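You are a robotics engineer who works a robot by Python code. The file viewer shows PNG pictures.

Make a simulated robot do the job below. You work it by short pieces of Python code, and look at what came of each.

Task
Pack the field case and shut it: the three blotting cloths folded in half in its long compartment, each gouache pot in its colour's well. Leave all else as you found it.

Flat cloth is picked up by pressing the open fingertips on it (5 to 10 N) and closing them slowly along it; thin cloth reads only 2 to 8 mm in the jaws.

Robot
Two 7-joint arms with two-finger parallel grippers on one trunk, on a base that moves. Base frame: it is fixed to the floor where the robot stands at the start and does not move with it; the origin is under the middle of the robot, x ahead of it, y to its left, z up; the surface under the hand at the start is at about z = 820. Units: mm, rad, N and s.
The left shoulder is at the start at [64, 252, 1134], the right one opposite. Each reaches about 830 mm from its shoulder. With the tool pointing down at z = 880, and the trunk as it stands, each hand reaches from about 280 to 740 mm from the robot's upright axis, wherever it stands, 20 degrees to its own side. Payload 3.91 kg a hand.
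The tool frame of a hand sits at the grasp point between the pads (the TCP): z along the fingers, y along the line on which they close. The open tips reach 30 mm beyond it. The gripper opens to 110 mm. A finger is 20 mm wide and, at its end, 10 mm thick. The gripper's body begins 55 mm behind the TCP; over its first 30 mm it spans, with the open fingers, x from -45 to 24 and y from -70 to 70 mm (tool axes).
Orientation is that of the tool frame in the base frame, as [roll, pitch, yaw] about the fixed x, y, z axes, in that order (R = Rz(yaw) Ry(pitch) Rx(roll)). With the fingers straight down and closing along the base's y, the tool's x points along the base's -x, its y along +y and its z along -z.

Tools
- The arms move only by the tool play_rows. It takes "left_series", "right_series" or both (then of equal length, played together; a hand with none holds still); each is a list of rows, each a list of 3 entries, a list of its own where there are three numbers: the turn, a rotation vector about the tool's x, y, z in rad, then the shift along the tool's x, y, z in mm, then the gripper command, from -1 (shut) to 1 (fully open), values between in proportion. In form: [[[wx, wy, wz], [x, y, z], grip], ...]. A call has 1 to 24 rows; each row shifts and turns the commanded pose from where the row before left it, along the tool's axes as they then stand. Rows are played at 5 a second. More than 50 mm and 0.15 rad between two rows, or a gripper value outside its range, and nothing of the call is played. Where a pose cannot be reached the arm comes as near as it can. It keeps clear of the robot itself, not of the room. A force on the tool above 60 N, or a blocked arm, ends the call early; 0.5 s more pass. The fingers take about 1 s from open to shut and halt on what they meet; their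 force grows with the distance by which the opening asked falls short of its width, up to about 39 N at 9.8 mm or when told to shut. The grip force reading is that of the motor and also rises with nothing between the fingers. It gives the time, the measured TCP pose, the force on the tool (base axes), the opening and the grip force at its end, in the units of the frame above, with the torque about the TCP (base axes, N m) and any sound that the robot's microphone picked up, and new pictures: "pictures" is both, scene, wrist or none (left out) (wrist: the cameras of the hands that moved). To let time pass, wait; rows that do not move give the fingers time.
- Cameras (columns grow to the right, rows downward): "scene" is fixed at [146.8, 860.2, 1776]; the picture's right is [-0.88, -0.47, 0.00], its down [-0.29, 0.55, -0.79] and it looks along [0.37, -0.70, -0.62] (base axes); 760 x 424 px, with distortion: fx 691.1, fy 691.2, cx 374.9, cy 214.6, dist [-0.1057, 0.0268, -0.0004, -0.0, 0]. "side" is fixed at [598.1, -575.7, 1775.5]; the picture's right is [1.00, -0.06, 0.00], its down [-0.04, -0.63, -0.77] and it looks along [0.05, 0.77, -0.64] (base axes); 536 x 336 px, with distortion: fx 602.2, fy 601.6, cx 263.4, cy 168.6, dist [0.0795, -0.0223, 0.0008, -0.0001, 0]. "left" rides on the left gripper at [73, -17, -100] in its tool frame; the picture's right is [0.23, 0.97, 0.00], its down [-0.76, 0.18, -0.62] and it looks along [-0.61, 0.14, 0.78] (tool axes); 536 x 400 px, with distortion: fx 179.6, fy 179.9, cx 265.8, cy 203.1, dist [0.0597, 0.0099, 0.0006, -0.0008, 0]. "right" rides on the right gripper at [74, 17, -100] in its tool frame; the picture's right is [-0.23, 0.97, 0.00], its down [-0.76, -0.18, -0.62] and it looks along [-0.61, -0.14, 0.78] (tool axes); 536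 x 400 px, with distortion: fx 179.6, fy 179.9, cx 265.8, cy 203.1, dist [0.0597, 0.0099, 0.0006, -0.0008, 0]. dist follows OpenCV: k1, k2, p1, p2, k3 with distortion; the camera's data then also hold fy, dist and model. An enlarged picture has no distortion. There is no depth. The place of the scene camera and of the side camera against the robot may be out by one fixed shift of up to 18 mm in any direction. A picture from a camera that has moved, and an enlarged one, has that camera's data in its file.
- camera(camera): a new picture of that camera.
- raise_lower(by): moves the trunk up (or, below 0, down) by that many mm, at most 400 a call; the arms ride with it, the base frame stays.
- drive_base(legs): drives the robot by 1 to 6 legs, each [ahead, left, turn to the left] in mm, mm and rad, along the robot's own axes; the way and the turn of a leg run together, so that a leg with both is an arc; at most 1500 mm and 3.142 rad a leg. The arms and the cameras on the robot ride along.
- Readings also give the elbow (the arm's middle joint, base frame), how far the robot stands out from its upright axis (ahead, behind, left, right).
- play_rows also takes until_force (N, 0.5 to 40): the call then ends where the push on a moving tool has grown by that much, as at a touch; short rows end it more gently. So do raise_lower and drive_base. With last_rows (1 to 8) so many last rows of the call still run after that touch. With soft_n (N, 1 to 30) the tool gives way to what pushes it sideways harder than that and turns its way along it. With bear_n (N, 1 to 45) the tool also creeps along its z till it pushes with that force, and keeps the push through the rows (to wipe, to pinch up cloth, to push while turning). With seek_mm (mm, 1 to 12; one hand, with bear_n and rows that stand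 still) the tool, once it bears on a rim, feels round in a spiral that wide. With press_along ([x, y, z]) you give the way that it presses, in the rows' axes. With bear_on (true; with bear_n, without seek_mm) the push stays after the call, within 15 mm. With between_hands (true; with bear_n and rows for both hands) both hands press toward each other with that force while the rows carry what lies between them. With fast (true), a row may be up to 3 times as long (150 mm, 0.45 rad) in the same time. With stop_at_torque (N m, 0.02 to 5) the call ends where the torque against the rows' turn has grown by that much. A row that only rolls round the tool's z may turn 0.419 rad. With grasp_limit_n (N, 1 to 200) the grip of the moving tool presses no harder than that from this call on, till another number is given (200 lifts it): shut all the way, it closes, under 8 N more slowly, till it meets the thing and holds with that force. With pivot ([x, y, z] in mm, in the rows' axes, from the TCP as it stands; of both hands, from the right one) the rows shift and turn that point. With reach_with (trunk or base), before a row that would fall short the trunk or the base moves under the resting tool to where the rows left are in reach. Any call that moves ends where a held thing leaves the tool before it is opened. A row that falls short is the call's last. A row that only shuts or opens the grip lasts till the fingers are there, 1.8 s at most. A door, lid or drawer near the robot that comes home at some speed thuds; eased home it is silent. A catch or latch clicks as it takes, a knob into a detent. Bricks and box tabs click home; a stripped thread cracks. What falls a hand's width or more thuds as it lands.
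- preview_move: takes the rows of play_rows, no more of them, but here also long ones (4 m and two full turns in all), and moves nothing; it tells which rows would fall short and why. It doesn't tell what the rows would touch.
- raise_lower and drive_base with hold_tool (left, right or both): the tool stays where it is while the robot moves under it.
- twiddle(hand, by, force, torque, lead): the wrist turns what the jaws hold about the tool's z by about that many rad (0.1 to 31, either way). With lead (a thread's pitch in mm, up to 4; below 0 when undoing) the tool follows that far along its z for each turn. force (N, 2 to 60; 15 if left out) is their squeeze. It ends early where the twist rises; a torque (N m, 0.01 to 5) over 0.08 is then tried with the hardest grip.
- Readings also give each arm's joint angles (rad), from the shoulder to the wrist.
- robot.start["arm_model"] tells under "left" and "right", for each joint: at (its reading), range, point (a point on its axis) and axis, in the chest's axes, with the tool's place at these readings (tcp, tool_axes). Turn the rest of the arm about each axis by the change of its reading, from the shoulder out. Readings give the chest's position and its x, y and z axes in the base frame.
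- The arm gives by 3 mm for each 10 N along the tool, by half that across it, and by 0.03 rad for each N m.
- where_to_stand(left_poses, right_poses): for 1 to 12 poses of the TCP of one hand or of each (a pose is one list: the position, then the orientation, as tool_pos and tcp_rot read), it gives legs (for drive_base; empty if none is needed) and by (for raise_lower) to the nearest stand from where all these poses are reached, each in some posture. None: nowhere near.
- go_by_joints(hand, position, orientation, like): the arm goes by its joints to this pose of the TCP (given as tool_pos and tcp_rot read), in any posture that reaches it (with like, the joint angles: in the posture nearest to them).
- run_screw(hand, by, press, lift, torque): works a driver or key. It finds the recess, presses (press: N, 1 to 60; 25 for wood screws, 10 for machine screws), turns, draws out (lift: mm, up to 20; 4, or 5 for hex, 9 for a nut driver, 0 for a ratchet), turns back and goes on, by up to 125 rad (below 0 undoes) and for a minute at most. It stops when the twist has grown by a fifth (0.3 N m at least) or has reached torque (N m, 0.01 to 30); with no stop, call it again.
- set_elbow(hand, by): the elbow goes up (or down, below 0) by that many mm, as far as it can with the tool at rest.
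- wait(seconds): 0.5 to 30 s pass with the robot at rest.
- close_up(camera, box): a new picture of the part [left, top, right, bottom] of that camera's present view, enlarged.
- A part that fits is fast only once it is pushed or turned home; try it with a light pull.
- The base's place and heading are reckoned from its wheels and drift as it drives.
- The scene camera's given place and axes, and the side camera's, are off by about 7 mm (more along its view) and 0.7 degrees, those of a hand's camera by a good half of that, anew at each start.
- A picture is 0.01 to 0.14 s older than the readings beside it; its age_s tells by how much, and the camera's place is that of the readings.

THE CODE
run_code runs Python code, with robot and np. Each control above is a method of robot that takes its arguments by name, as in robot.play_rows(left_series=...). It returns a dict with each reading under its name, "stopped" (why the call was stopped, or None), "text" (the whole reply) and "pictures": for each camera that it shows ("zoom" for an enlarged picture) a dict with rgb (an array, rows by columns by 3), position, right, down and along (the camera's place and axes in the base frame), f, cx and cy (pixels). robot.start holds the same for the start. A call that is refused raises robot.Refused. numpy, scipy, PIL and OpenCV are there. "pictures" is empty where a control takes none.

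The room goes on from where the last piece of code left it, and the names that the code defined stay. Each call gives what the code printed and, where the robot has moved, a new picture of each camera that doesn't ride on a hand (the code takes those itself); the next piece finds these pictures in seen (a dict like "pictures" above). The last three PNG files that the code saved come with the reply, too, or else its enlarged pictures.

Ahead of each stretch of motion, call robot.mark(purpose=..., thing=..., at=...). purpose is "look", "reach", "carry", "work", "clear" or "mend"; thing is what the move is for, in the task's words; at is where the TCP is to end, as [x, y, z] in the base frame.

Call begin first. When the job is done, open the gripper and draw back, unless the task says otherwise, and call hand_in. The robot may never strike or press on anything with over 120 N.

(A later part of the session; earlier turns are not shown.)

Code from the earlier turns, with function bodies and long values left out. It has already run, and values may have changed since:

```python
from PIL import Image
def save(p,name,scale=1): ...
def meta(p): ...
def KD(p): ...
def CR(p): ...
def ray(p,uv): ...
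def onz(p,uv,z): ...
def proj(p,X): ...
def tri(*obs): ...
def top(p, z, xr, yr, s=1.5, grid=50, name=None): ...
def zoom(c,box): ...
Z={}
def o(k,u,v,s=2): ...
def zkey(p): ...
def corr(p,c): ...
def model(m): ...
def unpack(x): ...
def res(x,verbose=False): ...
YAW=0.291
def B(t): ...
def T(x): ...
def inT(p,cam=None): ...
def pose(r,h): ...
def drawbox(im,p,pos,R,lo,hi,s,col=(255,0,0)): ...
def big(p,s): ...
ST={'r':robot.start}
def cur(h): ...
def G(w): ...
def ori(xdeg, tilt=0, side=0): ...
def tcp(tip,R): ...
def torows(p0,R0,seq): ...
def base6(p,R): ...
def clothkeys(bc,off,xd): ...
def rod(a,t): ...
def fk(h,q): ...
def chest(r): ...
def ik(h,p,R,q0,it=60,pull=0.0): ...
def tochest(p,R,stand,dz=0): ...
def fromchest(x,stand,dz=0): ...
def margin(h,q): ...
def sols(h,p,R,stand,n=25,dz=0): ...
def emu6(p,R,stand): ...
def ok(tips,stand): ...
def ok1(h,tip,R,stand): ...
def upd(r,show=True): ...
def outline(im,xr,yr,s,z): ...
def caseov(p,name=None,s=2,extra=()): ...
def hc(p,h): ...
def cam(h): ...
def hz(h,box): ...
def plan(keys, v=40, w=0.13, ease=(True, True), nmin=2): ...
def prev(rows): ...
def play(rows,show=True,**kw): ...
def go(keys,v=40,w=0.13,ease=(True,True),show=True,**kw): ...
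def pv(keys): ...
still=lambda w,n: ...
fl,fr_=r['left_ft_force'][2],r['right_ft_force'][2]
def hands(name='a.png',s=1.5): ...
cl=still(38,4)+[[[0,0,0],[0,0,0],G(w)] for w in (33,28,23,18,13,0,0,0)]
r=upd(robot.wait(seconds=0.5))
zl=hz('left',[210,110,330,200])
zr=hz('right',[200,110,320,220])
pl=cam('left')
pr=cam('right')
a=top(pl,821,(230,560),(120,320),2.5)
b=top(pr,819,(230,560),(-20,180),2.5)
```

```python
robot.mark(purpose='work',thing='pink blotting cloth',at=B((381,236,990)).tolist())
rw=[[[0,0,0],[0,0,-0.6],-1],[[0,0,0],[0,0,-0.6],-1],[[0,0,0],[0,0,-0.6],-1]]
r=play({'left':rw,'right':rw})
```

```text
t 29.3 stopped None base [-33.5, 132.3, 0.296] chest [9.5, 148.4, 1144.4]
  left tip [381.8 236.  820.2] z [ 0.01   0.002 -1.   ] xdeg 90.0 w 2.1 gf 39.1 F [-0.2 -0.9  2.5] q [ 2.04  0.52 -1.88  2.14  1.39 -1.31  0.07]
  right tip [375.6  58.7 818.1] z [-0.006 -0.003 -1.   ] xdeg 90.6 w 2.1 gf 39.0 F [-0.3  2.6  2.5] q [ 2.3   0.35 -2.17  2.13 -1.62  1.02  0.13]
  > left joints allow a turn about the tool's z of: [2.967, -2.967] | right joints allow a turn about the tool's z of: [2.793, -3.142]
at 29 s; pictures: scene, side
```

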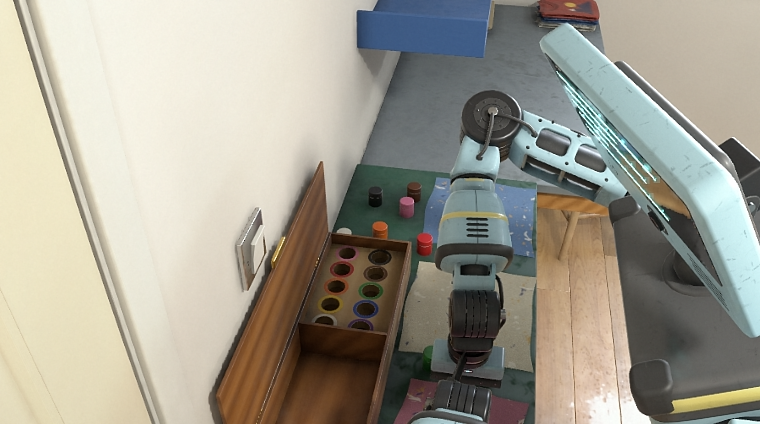

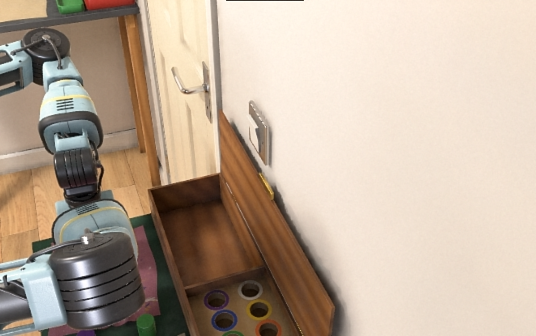

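```python
def both(path,half=88.6,dz=1.0,da=0,w=0):
    return {h:[((a+s*da,b+s*half,z+s*dz),ori(90,t),(w if len(k)==4 else k[4])) for k in path for a,b,z,t in [k[:4]]] for h,s in(('left',1),('right',-1))}
robot.mark(purpose='carry',thing='pink blotting cloth',at=B((470,230,1035)).tolist())
r=go(both([(379,147.3,860,0),(381,147,930,0),(410,145,990,6),(470,142,1012,15)],da=0.5),v=26)
pl,pr=hands()
save(zoom('side',[0,100,300,336]),'b.png',2); save(zoom('scene',[250,240,580,424]),'c.png',1.5)
```

```text
t 31.8 stopped None base [-33.5, 132.3, 0.296] chest [9.6, 148.6, 1145.0]
  left tip [ 472.6  230.8 1012.6] z [ 0.252  0.002 -0.968] xdeg 90.1 w 2.1 gf 39.1 F [ 0.1 -1.8 -0.2] q [ 2.37  0.52 -1.66  2.01  1.61 -1.5  -0.09]
  right tip [ 469.2   53.6 1011. ] z [ 0.262  0.002 -0.965] xdeg 90.0 w 2.1 gf 38.4 F [-0.2  1.2 -0.2] q [ 2.63  0.46 -1.95  2.03 -1.4   1.24 -0.09]
  > left joints allow a turn about the tool's z of: [2.793, -3.142] | right joints allow a turn about the tool's z of: [3.142, -2.793]
at 34 s; pictures: scene, side, a.png, b.png, c.png
```

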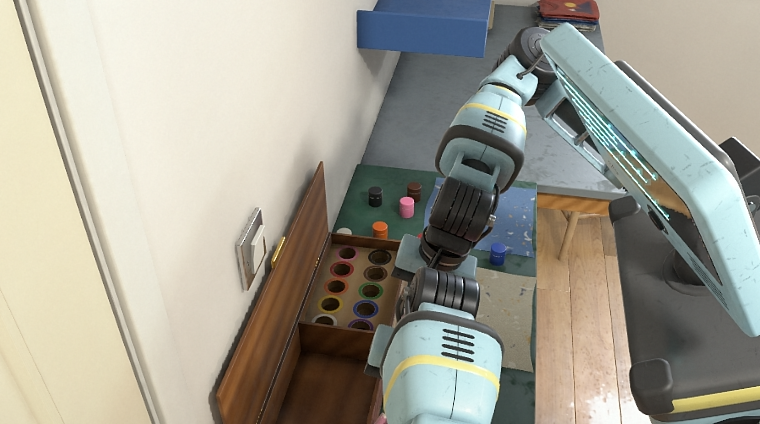

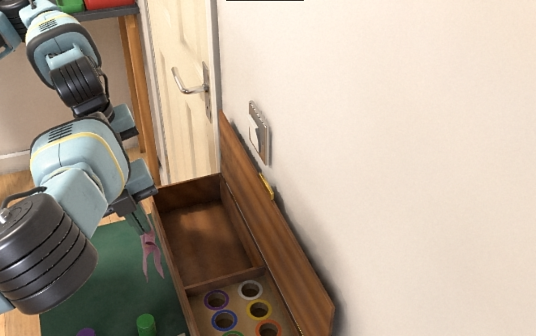

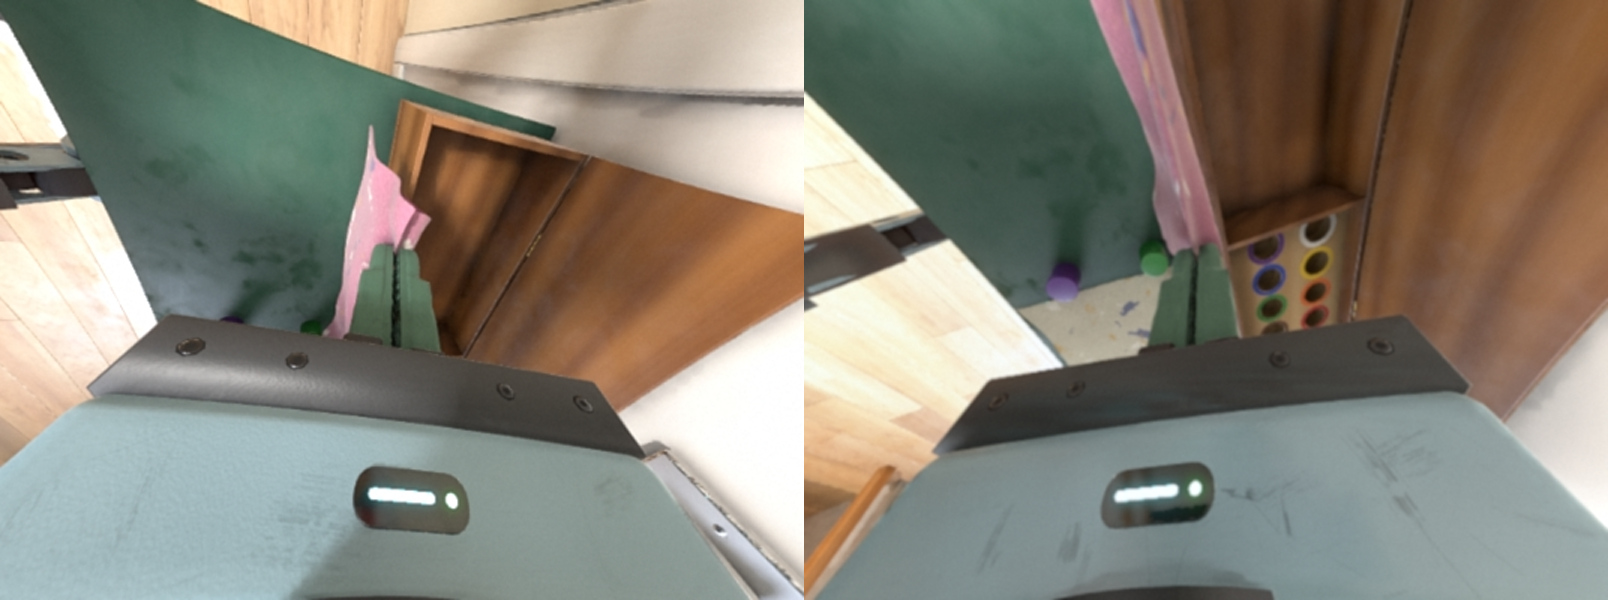

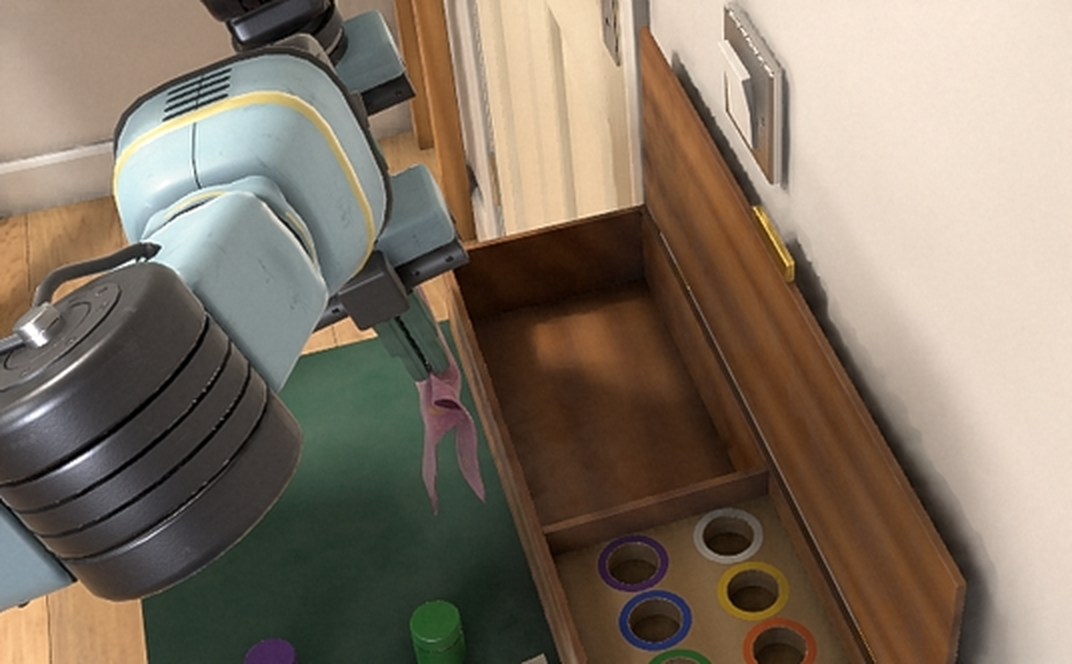

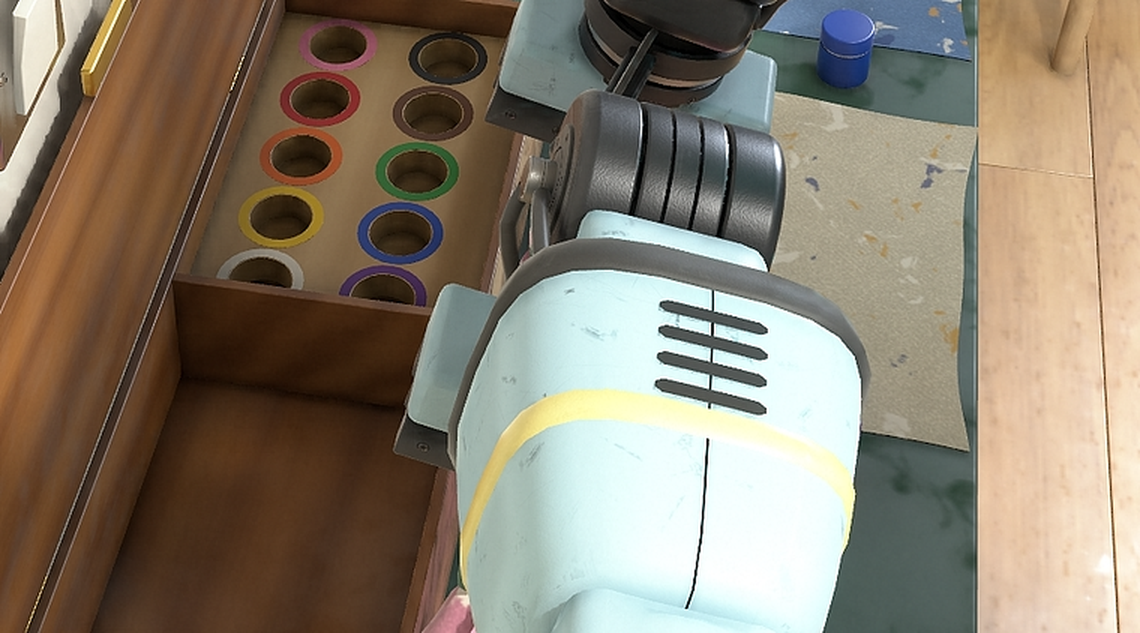

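```python
def onax(p,uv,ax,val):
    o_,d=ray(p,uv); return o_+d*(val-o_[ax])/d[ax]
def px(u,v,s=2): return ((u+.5)/s-.5,(v+.5)/s-.5)
zd=inT(zoom('side',[0,100,300,336]),'side')
for uv in[(436,514),(484,503),(433,376),(448,402)]: print([np.round(onax(zd,px(*uv),1,b)) for b in(15,25,43)])
l2=inT(Z['l2'],'left')
for uv in[(216,576),(856,548)]: print(np.round(onax(l2,px(*uv),0,670.3),1))
d0=inT(Z['d0'],'side'); print(np.round(onax(d0,px(484,296),1,283),1))
print(np.round(onax(pl,px(370,126,1.5),1,268)),np.round(onax(pl,px(431,218,1.5),1,262)))
zz=inT(zoom('side',[120,210,200,290]),'side'); save(zz,'a.png',2)
```

```text
[array([452.,  15., 921.]), array([452.,  25., 910.]), array([454.,  43., 889.])]
[array([483.,  15., 919.]), array([484.,  25., 908.]), array([486.,  43., 887.])]
[array([ 465.,   15., 1042.]), array([ 466.,   25., 1032.]), array([ 467.,   43., 1014.])]
[array([ 471.,   15., 1017.]), array([ 472.,   25., 1007.]), array([474.,  43., 989.])]
[670.3  -1.2 824.2]
[670.3 285.  827.7]
[671.5 283.  824.2]
[480. 268. 825.] [ 476.  262. 1020.]
at 34 s; pictures: a.png
```

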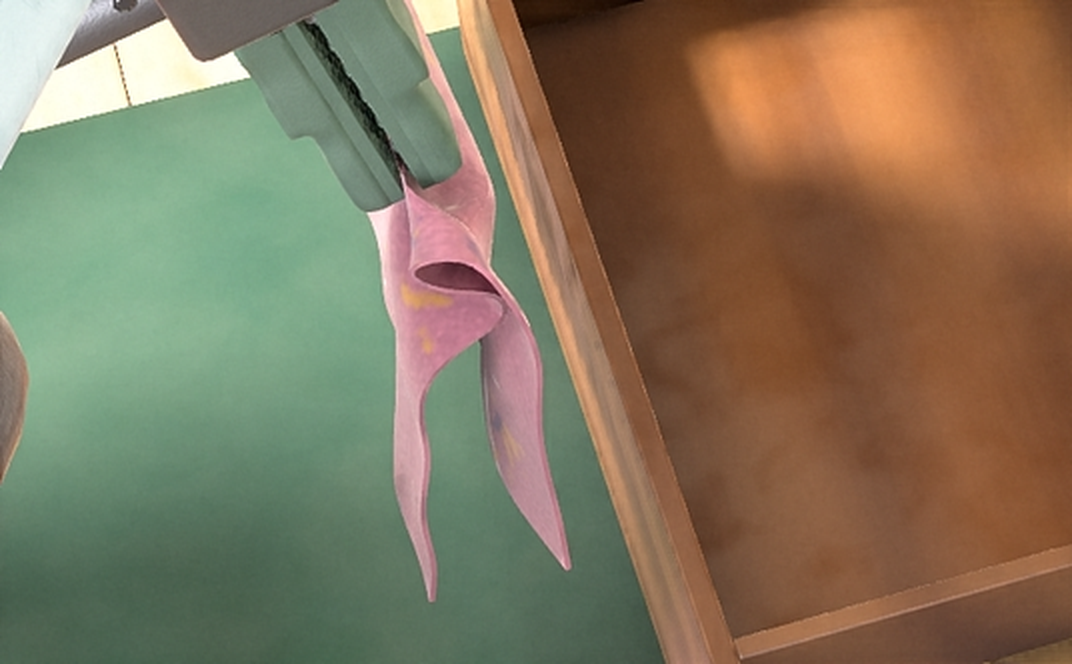

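```python
robot.mark(purpose='carry',thing='pink blotting cloth',at=B((554,230,870)).tolist())
r=go(both([(530,141.5,1022,22),(600,141.5,1012,30),(640,141.5,982,34),(661,141.5,936,35)],da=0.5),v=24)
pl,pr=hands()
save(zoom('side',[110,130,330,320]),'b.png',2); save(zoom('scene',[220,280,450,424]),'c.png',1.5)
```

```text
t 36.2 stopped None base [-33.6, 132.3, 0.296] chest [9.3, 148.4, 1145.4]
  left tip [660.7 229.6 935.4] z [ 0.573  0.001 -0.82 ] xdeg 90.0 w 2.1 gf 38.6 F [-0.1 -0.4 -0.4] q [ 2.17  0.39 -1.81  1.58  1.09 -1.18 -0.24]
  right tip [660.4  51.5 933.3] z [ 0.573 -0.003 -0.82 ] xdeg 89.7 w 2.1 gf 39.1 F [-0.8  0.4 -1.2] q [ 2.38  0.31 -2.13  1.58 -1.89  0.96 -0.12]
  > left joints allow a turn about the tool's z of: [2.967, -4.363] | right joints allow a turn about the tool's z of: [3.316, -2.967]
at 37 s; pictures: scene, side, a.png, b.png, c.png
```

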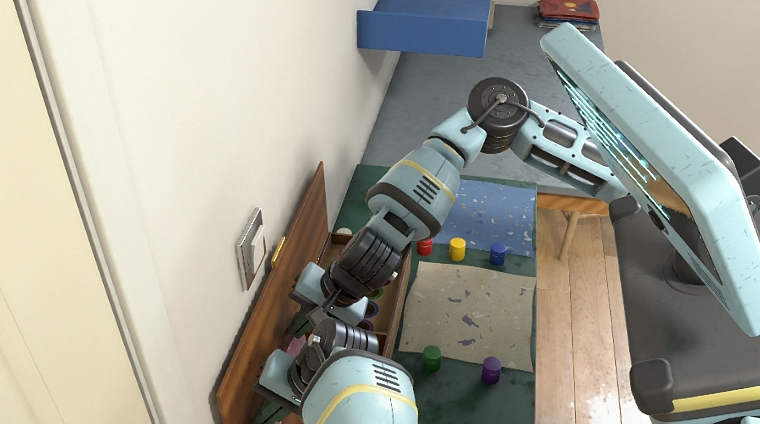

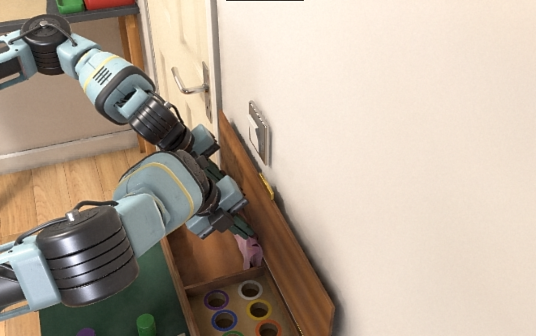

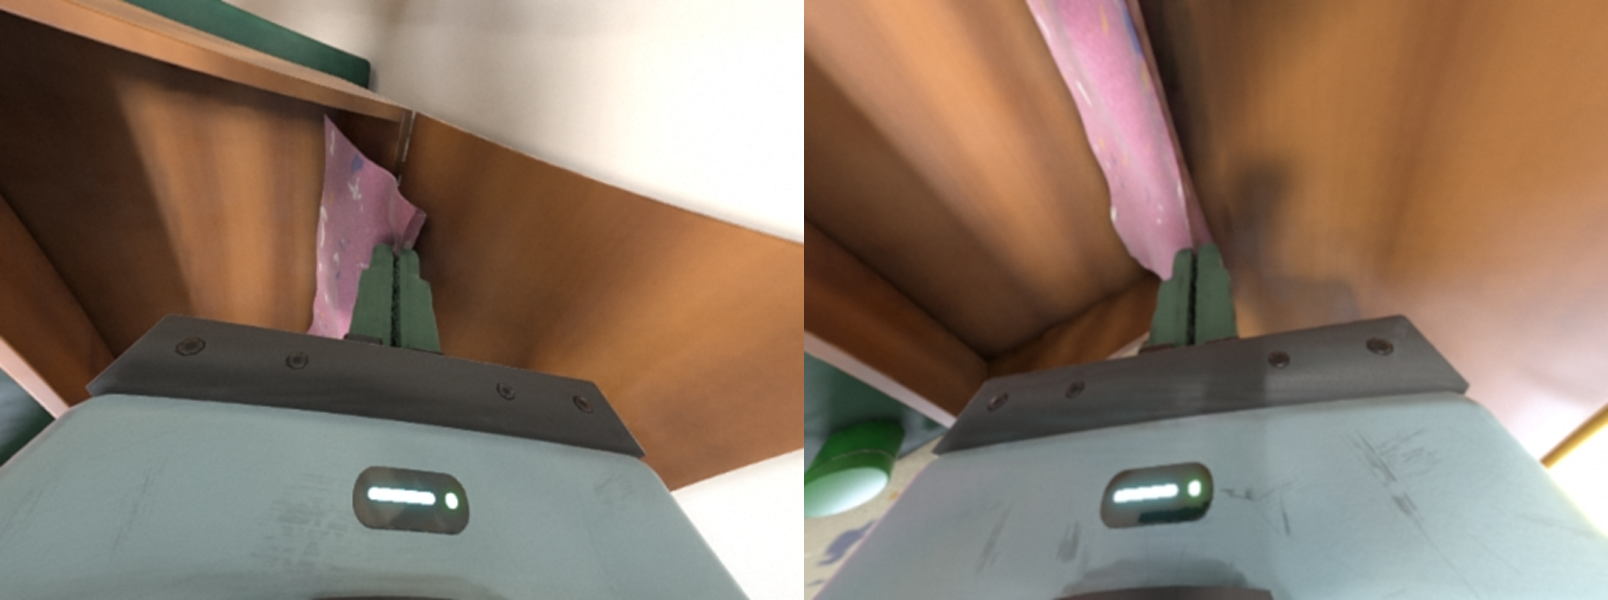

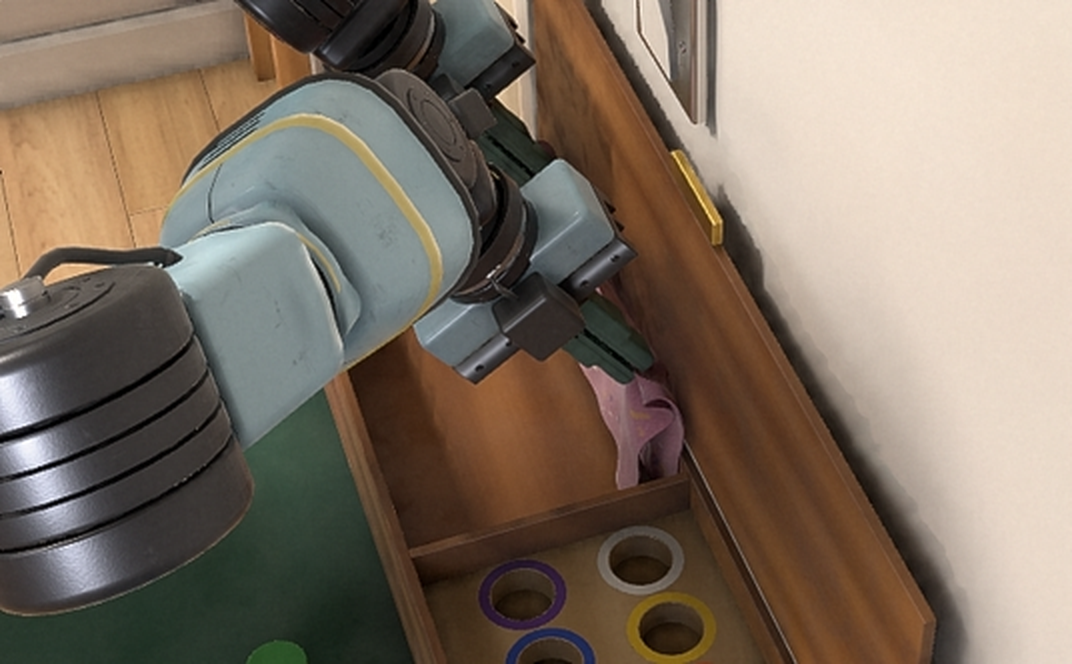

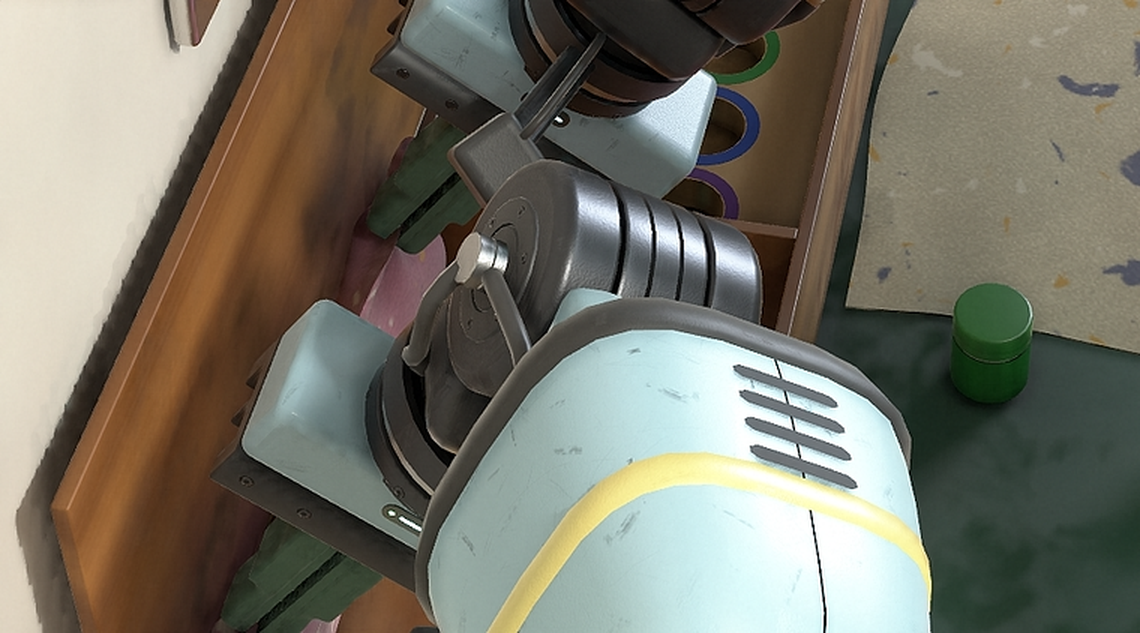

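```python
print(np.round(onz(pl,px(325,114,1.5),828)),np.round(onz(pl,px(316,260,1.5),830)),np.round(onz(pr,px(1112-804,215,1.5),828)),np.round(onz(pr,px(1060-804,80,1.5),830)))
r=go(both([(645,142,925,33),(620,142,912,27),(592,142,892,19),(570,142,868,10),(554,142,840,3)],da=0.5),v=15)
pl,pr=hands()
save(zoom('side',[110,130,330,320]),'b.png',2); save(zoom('scene',[220,280,450,424]),'c.png',1.5)
```

```text
[660. 277. 828.] [656. 170. 830.] [650.  61. 828.] [656. 140. 830.]
t 39.1 stopped None base [-33.5, 132.3, 0.296] chest [9.6, 148.5, 1144.3]
  left tip [555.5 231.1 841.8] z [ 0.054 -0.003 -0.999] xdeg 90.0 w 2.1 gf 38.8 F [ 0.3 -1.1  0.6] q [ 2.03  0.39 -1.77  1.52  1.52 -1.34 -0.43]
  right tip [553.5  53.  840.3] z [ 0.053 -0.    -0.999] xdeg 89.9 w 2.1 gf 38.9 F [0.1 1.3 0.1] q [ 2.22  0.31 -2.07  1.52 -1.41  1.13 -0.43]
  > left joints allow a turn about the tool's z of: [2.443, -3.491] | right joints allow a turn about the tool's z of: [3.665, -2.443]
at 39 s; pictures: scene, side, a.png, b.png, c.png
```

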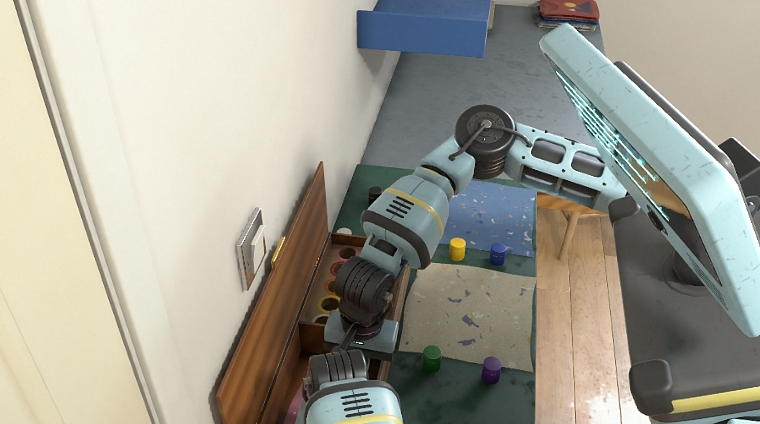

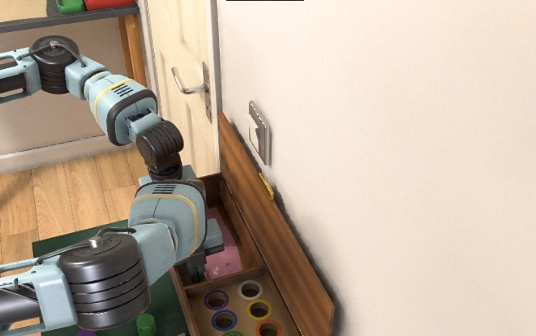

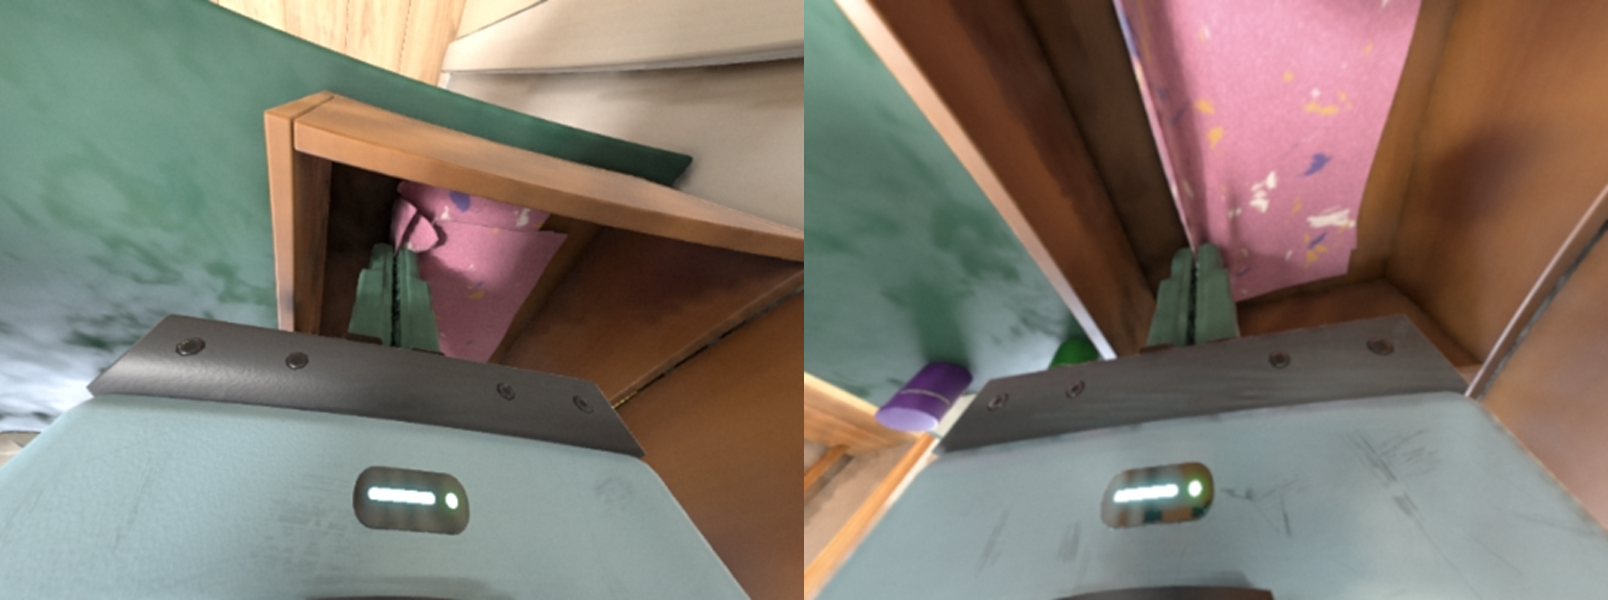

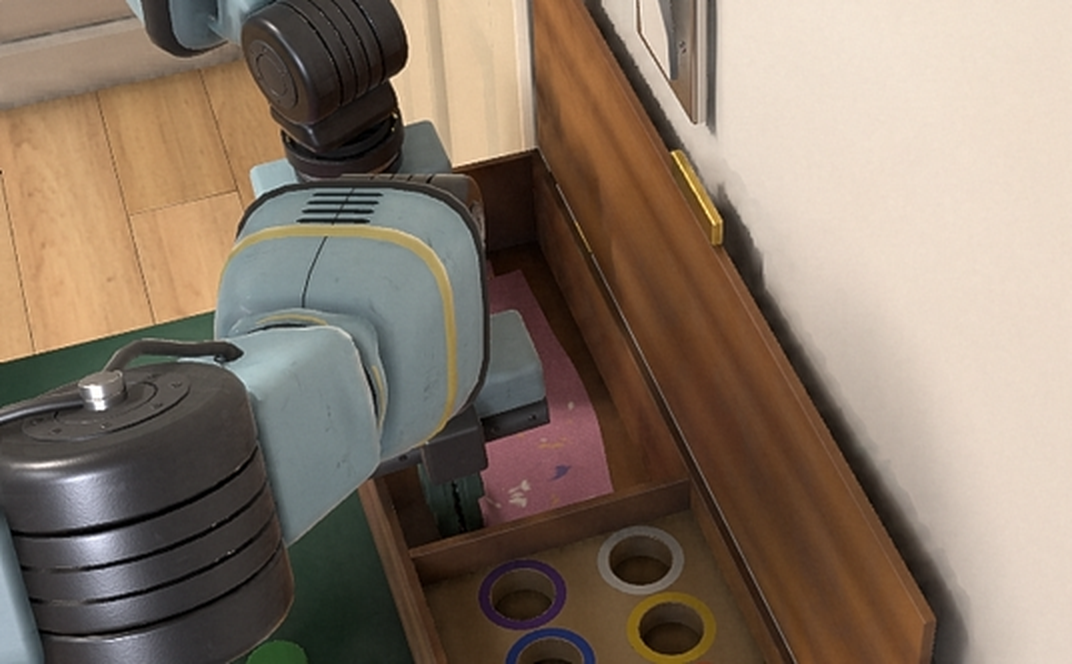

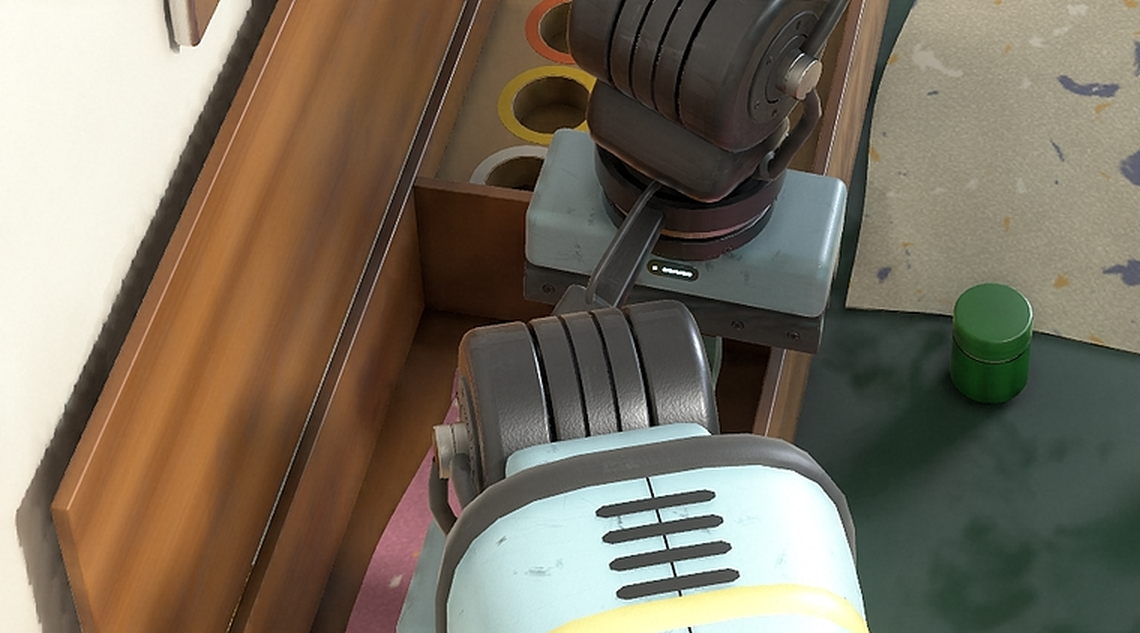

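```python
a=top(hz('left',[200,60,420,260]),829,(500,700),(170,310),3.5); b=top(pr,829,(500,700),(-20,170),3.5)
Image.fromarray(np.hstack([a,b])).save('a.png')
```

```text
at 39 s; pictures: a.png
```

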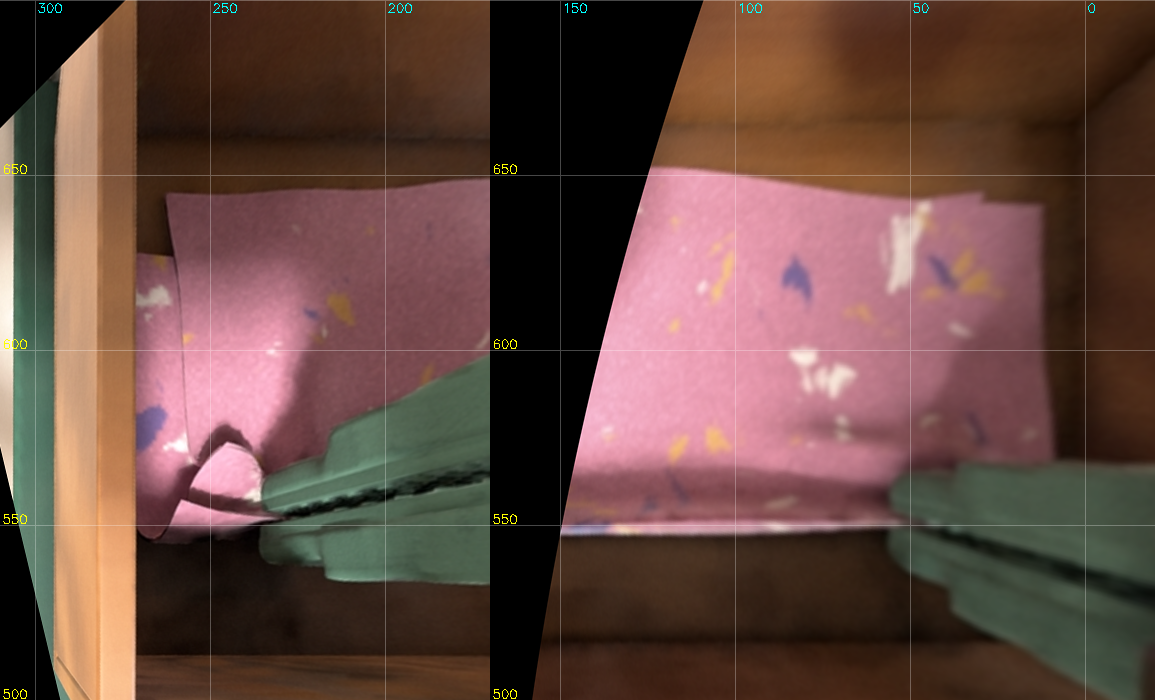

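```python
robot.mark(purpose='clear',thing='pink blotting cloth',at=B((520,230,1010)).tolist())
r=play({h:still(17,1) for h in('left','right')},show=False)
r=go(both([(552,142,860,3,22),(550,142,885,2,30),(545,142,925,0,40),(515,142,975,0,46)],da=0.5),v=25)
pl,pr=hands()
save(zoom('side',[110,130,330,320]),'b.png',2)
a=top(pl,829,(490,700),(120,310),3); b=top(pr,829,(490,700),(-20,170),3)
Image.fromarray(np.hstack([a,b])).save('c.png')
```

```text
t 41.4 stopped None base [-33.5, 132.3, 0.296] chest [9.4, 148.4, 1144.9]
  left tip [513.8 230.5 975.4] z [ 0.002  0.005 -1.   ] xdeg 90.0 w 46.0 gf 0.2 F [-0.1  0.1 -0.2] q [ 2.25  0.44 -1.68  1.66  1.76 -1.54 -0.37]
  right tip [514.6  53.9 974.4] z [ 0.002 -0.001 -1.   ] xdeg 90.4 w 46.0 gf 0.0 F [ 0.1 -0.  -0.2] q [ 2.44  0.39 -1.94  1.66 -1.21  1.35 -0.42]
  > left joints allow a turn about the tool's z of: [2.618, -3.665] | right joints allow a turn about the tool's z of: [3.665, -2.618]
at 41 s; pictures: scene, side, a.png, b.png, c.png
```

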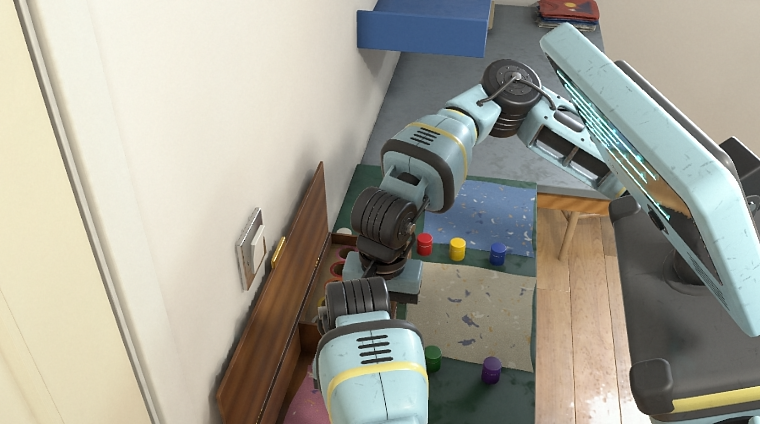

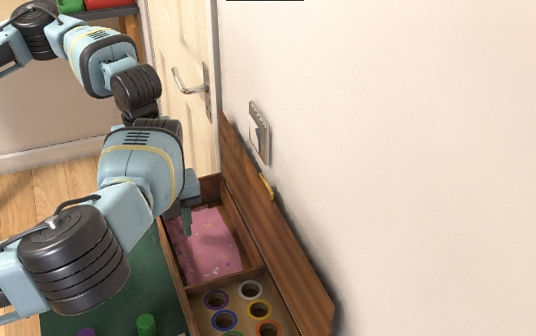

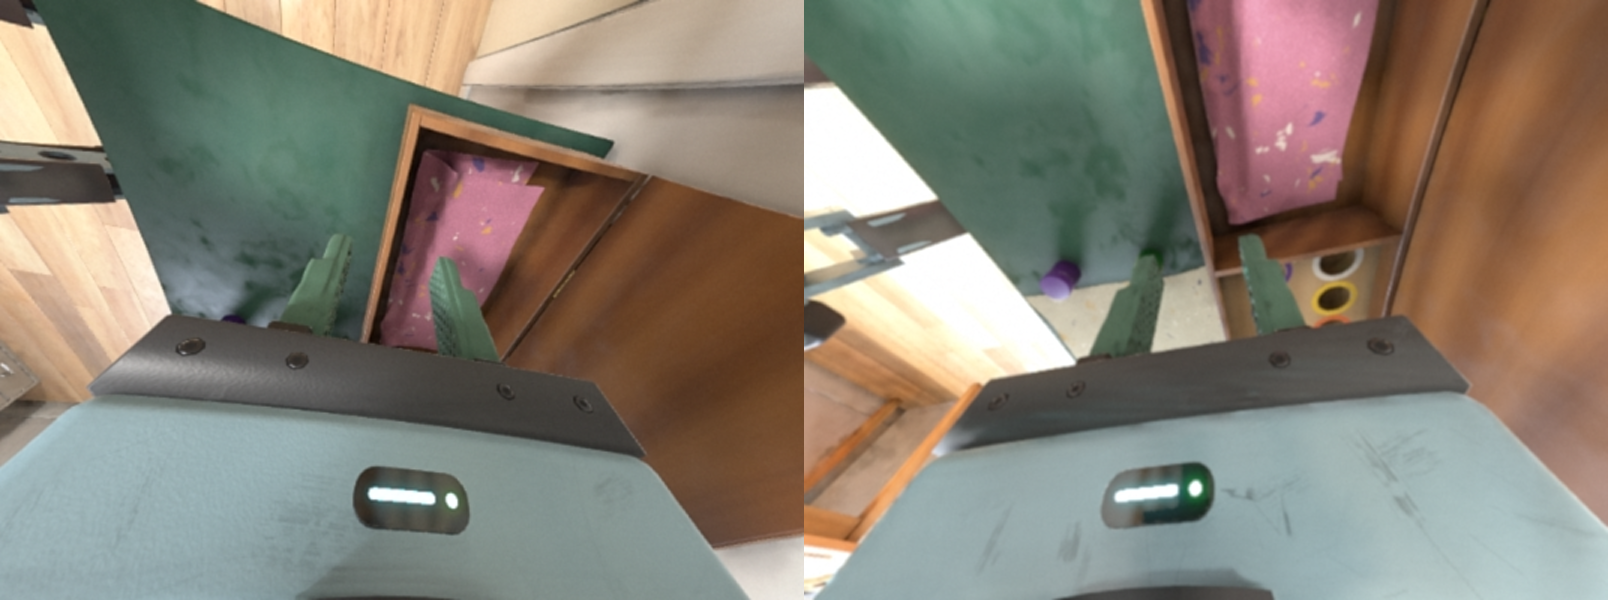

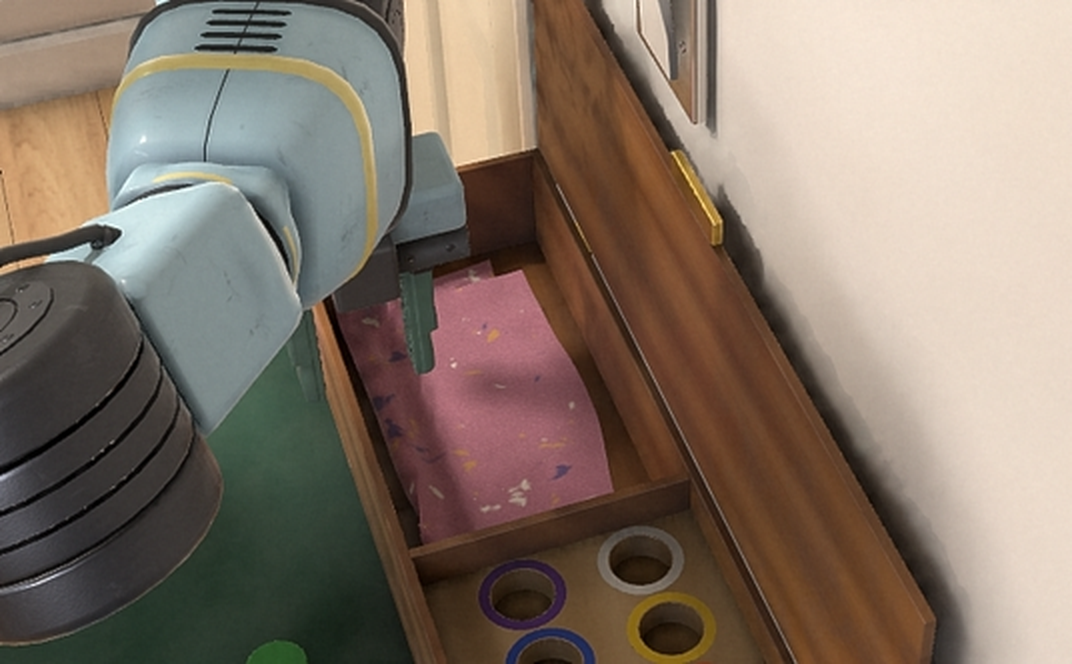

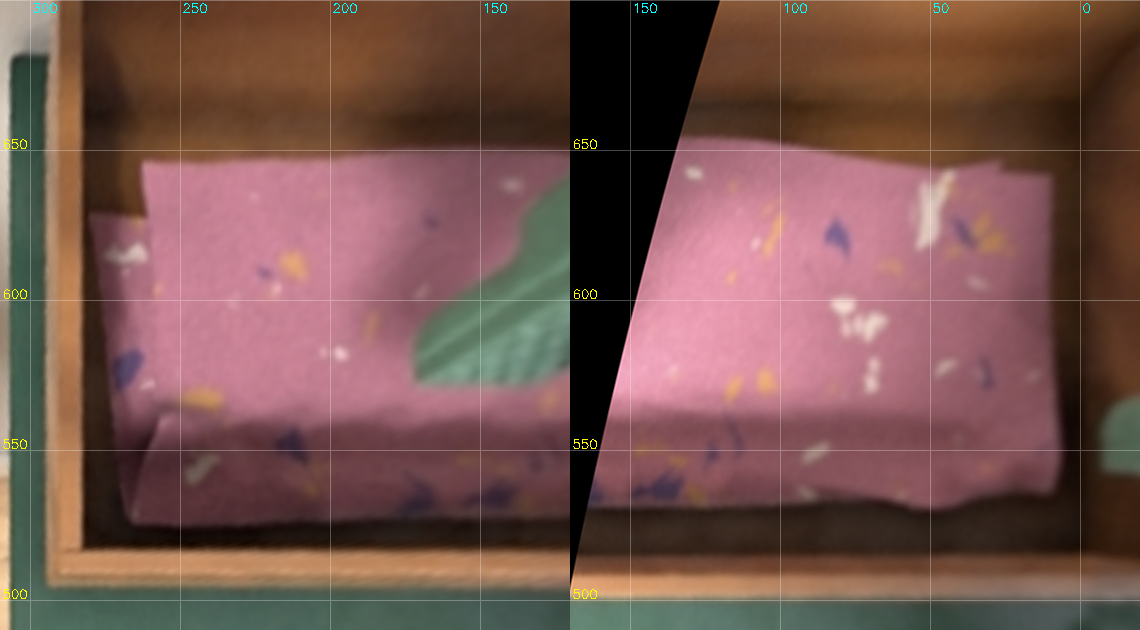

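```python
def stand():
    x,y,th=ST['r']['robot x, y, heading']; t=T([x,y,0]); return np.array([t[0],t[1],th-YAW])
def leg_to(a,b,psi=0):
    s=stand(); d=np.array([a,b])-s[:2]; dth=psi-s[2]; ang=-(s[2]+dth/2); c,s_=np.cos(ang),np.sin(ang)
    k=1 if abs(dth)<1e-4 else (dth/2)/np.sin(dth/2)
    return [float(k*(c*d[0]-s_*d[1])),float(k*(s_*d[0]+c*d[1])),float(dth)]
robot.mark(purpose='reach',thing='cream blotting cloth',at=B((383,-73,850)).tolist())
r=upd(robot.drive_base(legs=[leg_to(8,-155)])); print(stand())
r=go(both([(440,-161,945,0,46),(381,-161,875,0,46)],da=2),v=32)
pl=cam('left');pr=cam('right')
a=top(pl,819,(230,560),(-230,10),2.4); b=top(pr,817,(230,560),(-380,-140),2.4)
Image.fromarray(np.hstack([a,b])).save('a.png')
Image.fromarray(np.hstack([caseov(pl,s=1.5),caseov(pr,s=1.5)])).save('b.png')
```

```text
t 44.7 stopped None base [50.9, -144.3, 0.29] chest [94.9, -132.0, 1145.1]
  left tip [516.4 -64.3 975.7] z [ 0.001  0.005 -1.   ] xdeg 89.8 w 46.0 gf 0.0 F [0.2 0.  0.2] q [ 2.25  0.43 -1.68  1.65  1.76 -1.55 -0.37]
  right tip [ 515.5 -241.2  973.8] z [-0.    -0.002 -1.   ] xdeg 90.1 w 46.0 gf 0.1 F [-0.1  0.4 -0.2] q [ 2.44  0.39 -1.94  1.66 -1.21  1.35 -0.42]
[ 7.35887389e+00 -1.52836995e+02 -1.00000000e-03]
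t 46.5 stopped None base [50.9, -144.6, 0.29] chest [94.9, -132.4, 1145.3]
  left tip [382.3 -72.7 875.8] z [ 0.002  0.004 -1.   ] xdeg 89.7 w 46.0 gf 0.1 F [0.1 0.3 0.2] q [ 2.13  0.49 -1.8   2.15  1.53 -1.38  0.08]
  right tip [ 378.7 -250.2  873.8] z [ 0.004 -0.004 -1.   ] xdeg 90.1 w 46.0 gf 0.1 F [ 0.3 -0.1  0. ] q [ 2.39  0.45 -2.08  2.19 -1.5   1.11  0.07]
  > left joints allow a turn about the tool's z of: [2.967, -2.967] | right joints allow a turn about the tool's z of: [2.967, -2.967]
at 47 s; pictures: scene, side, a.png, b.png
```

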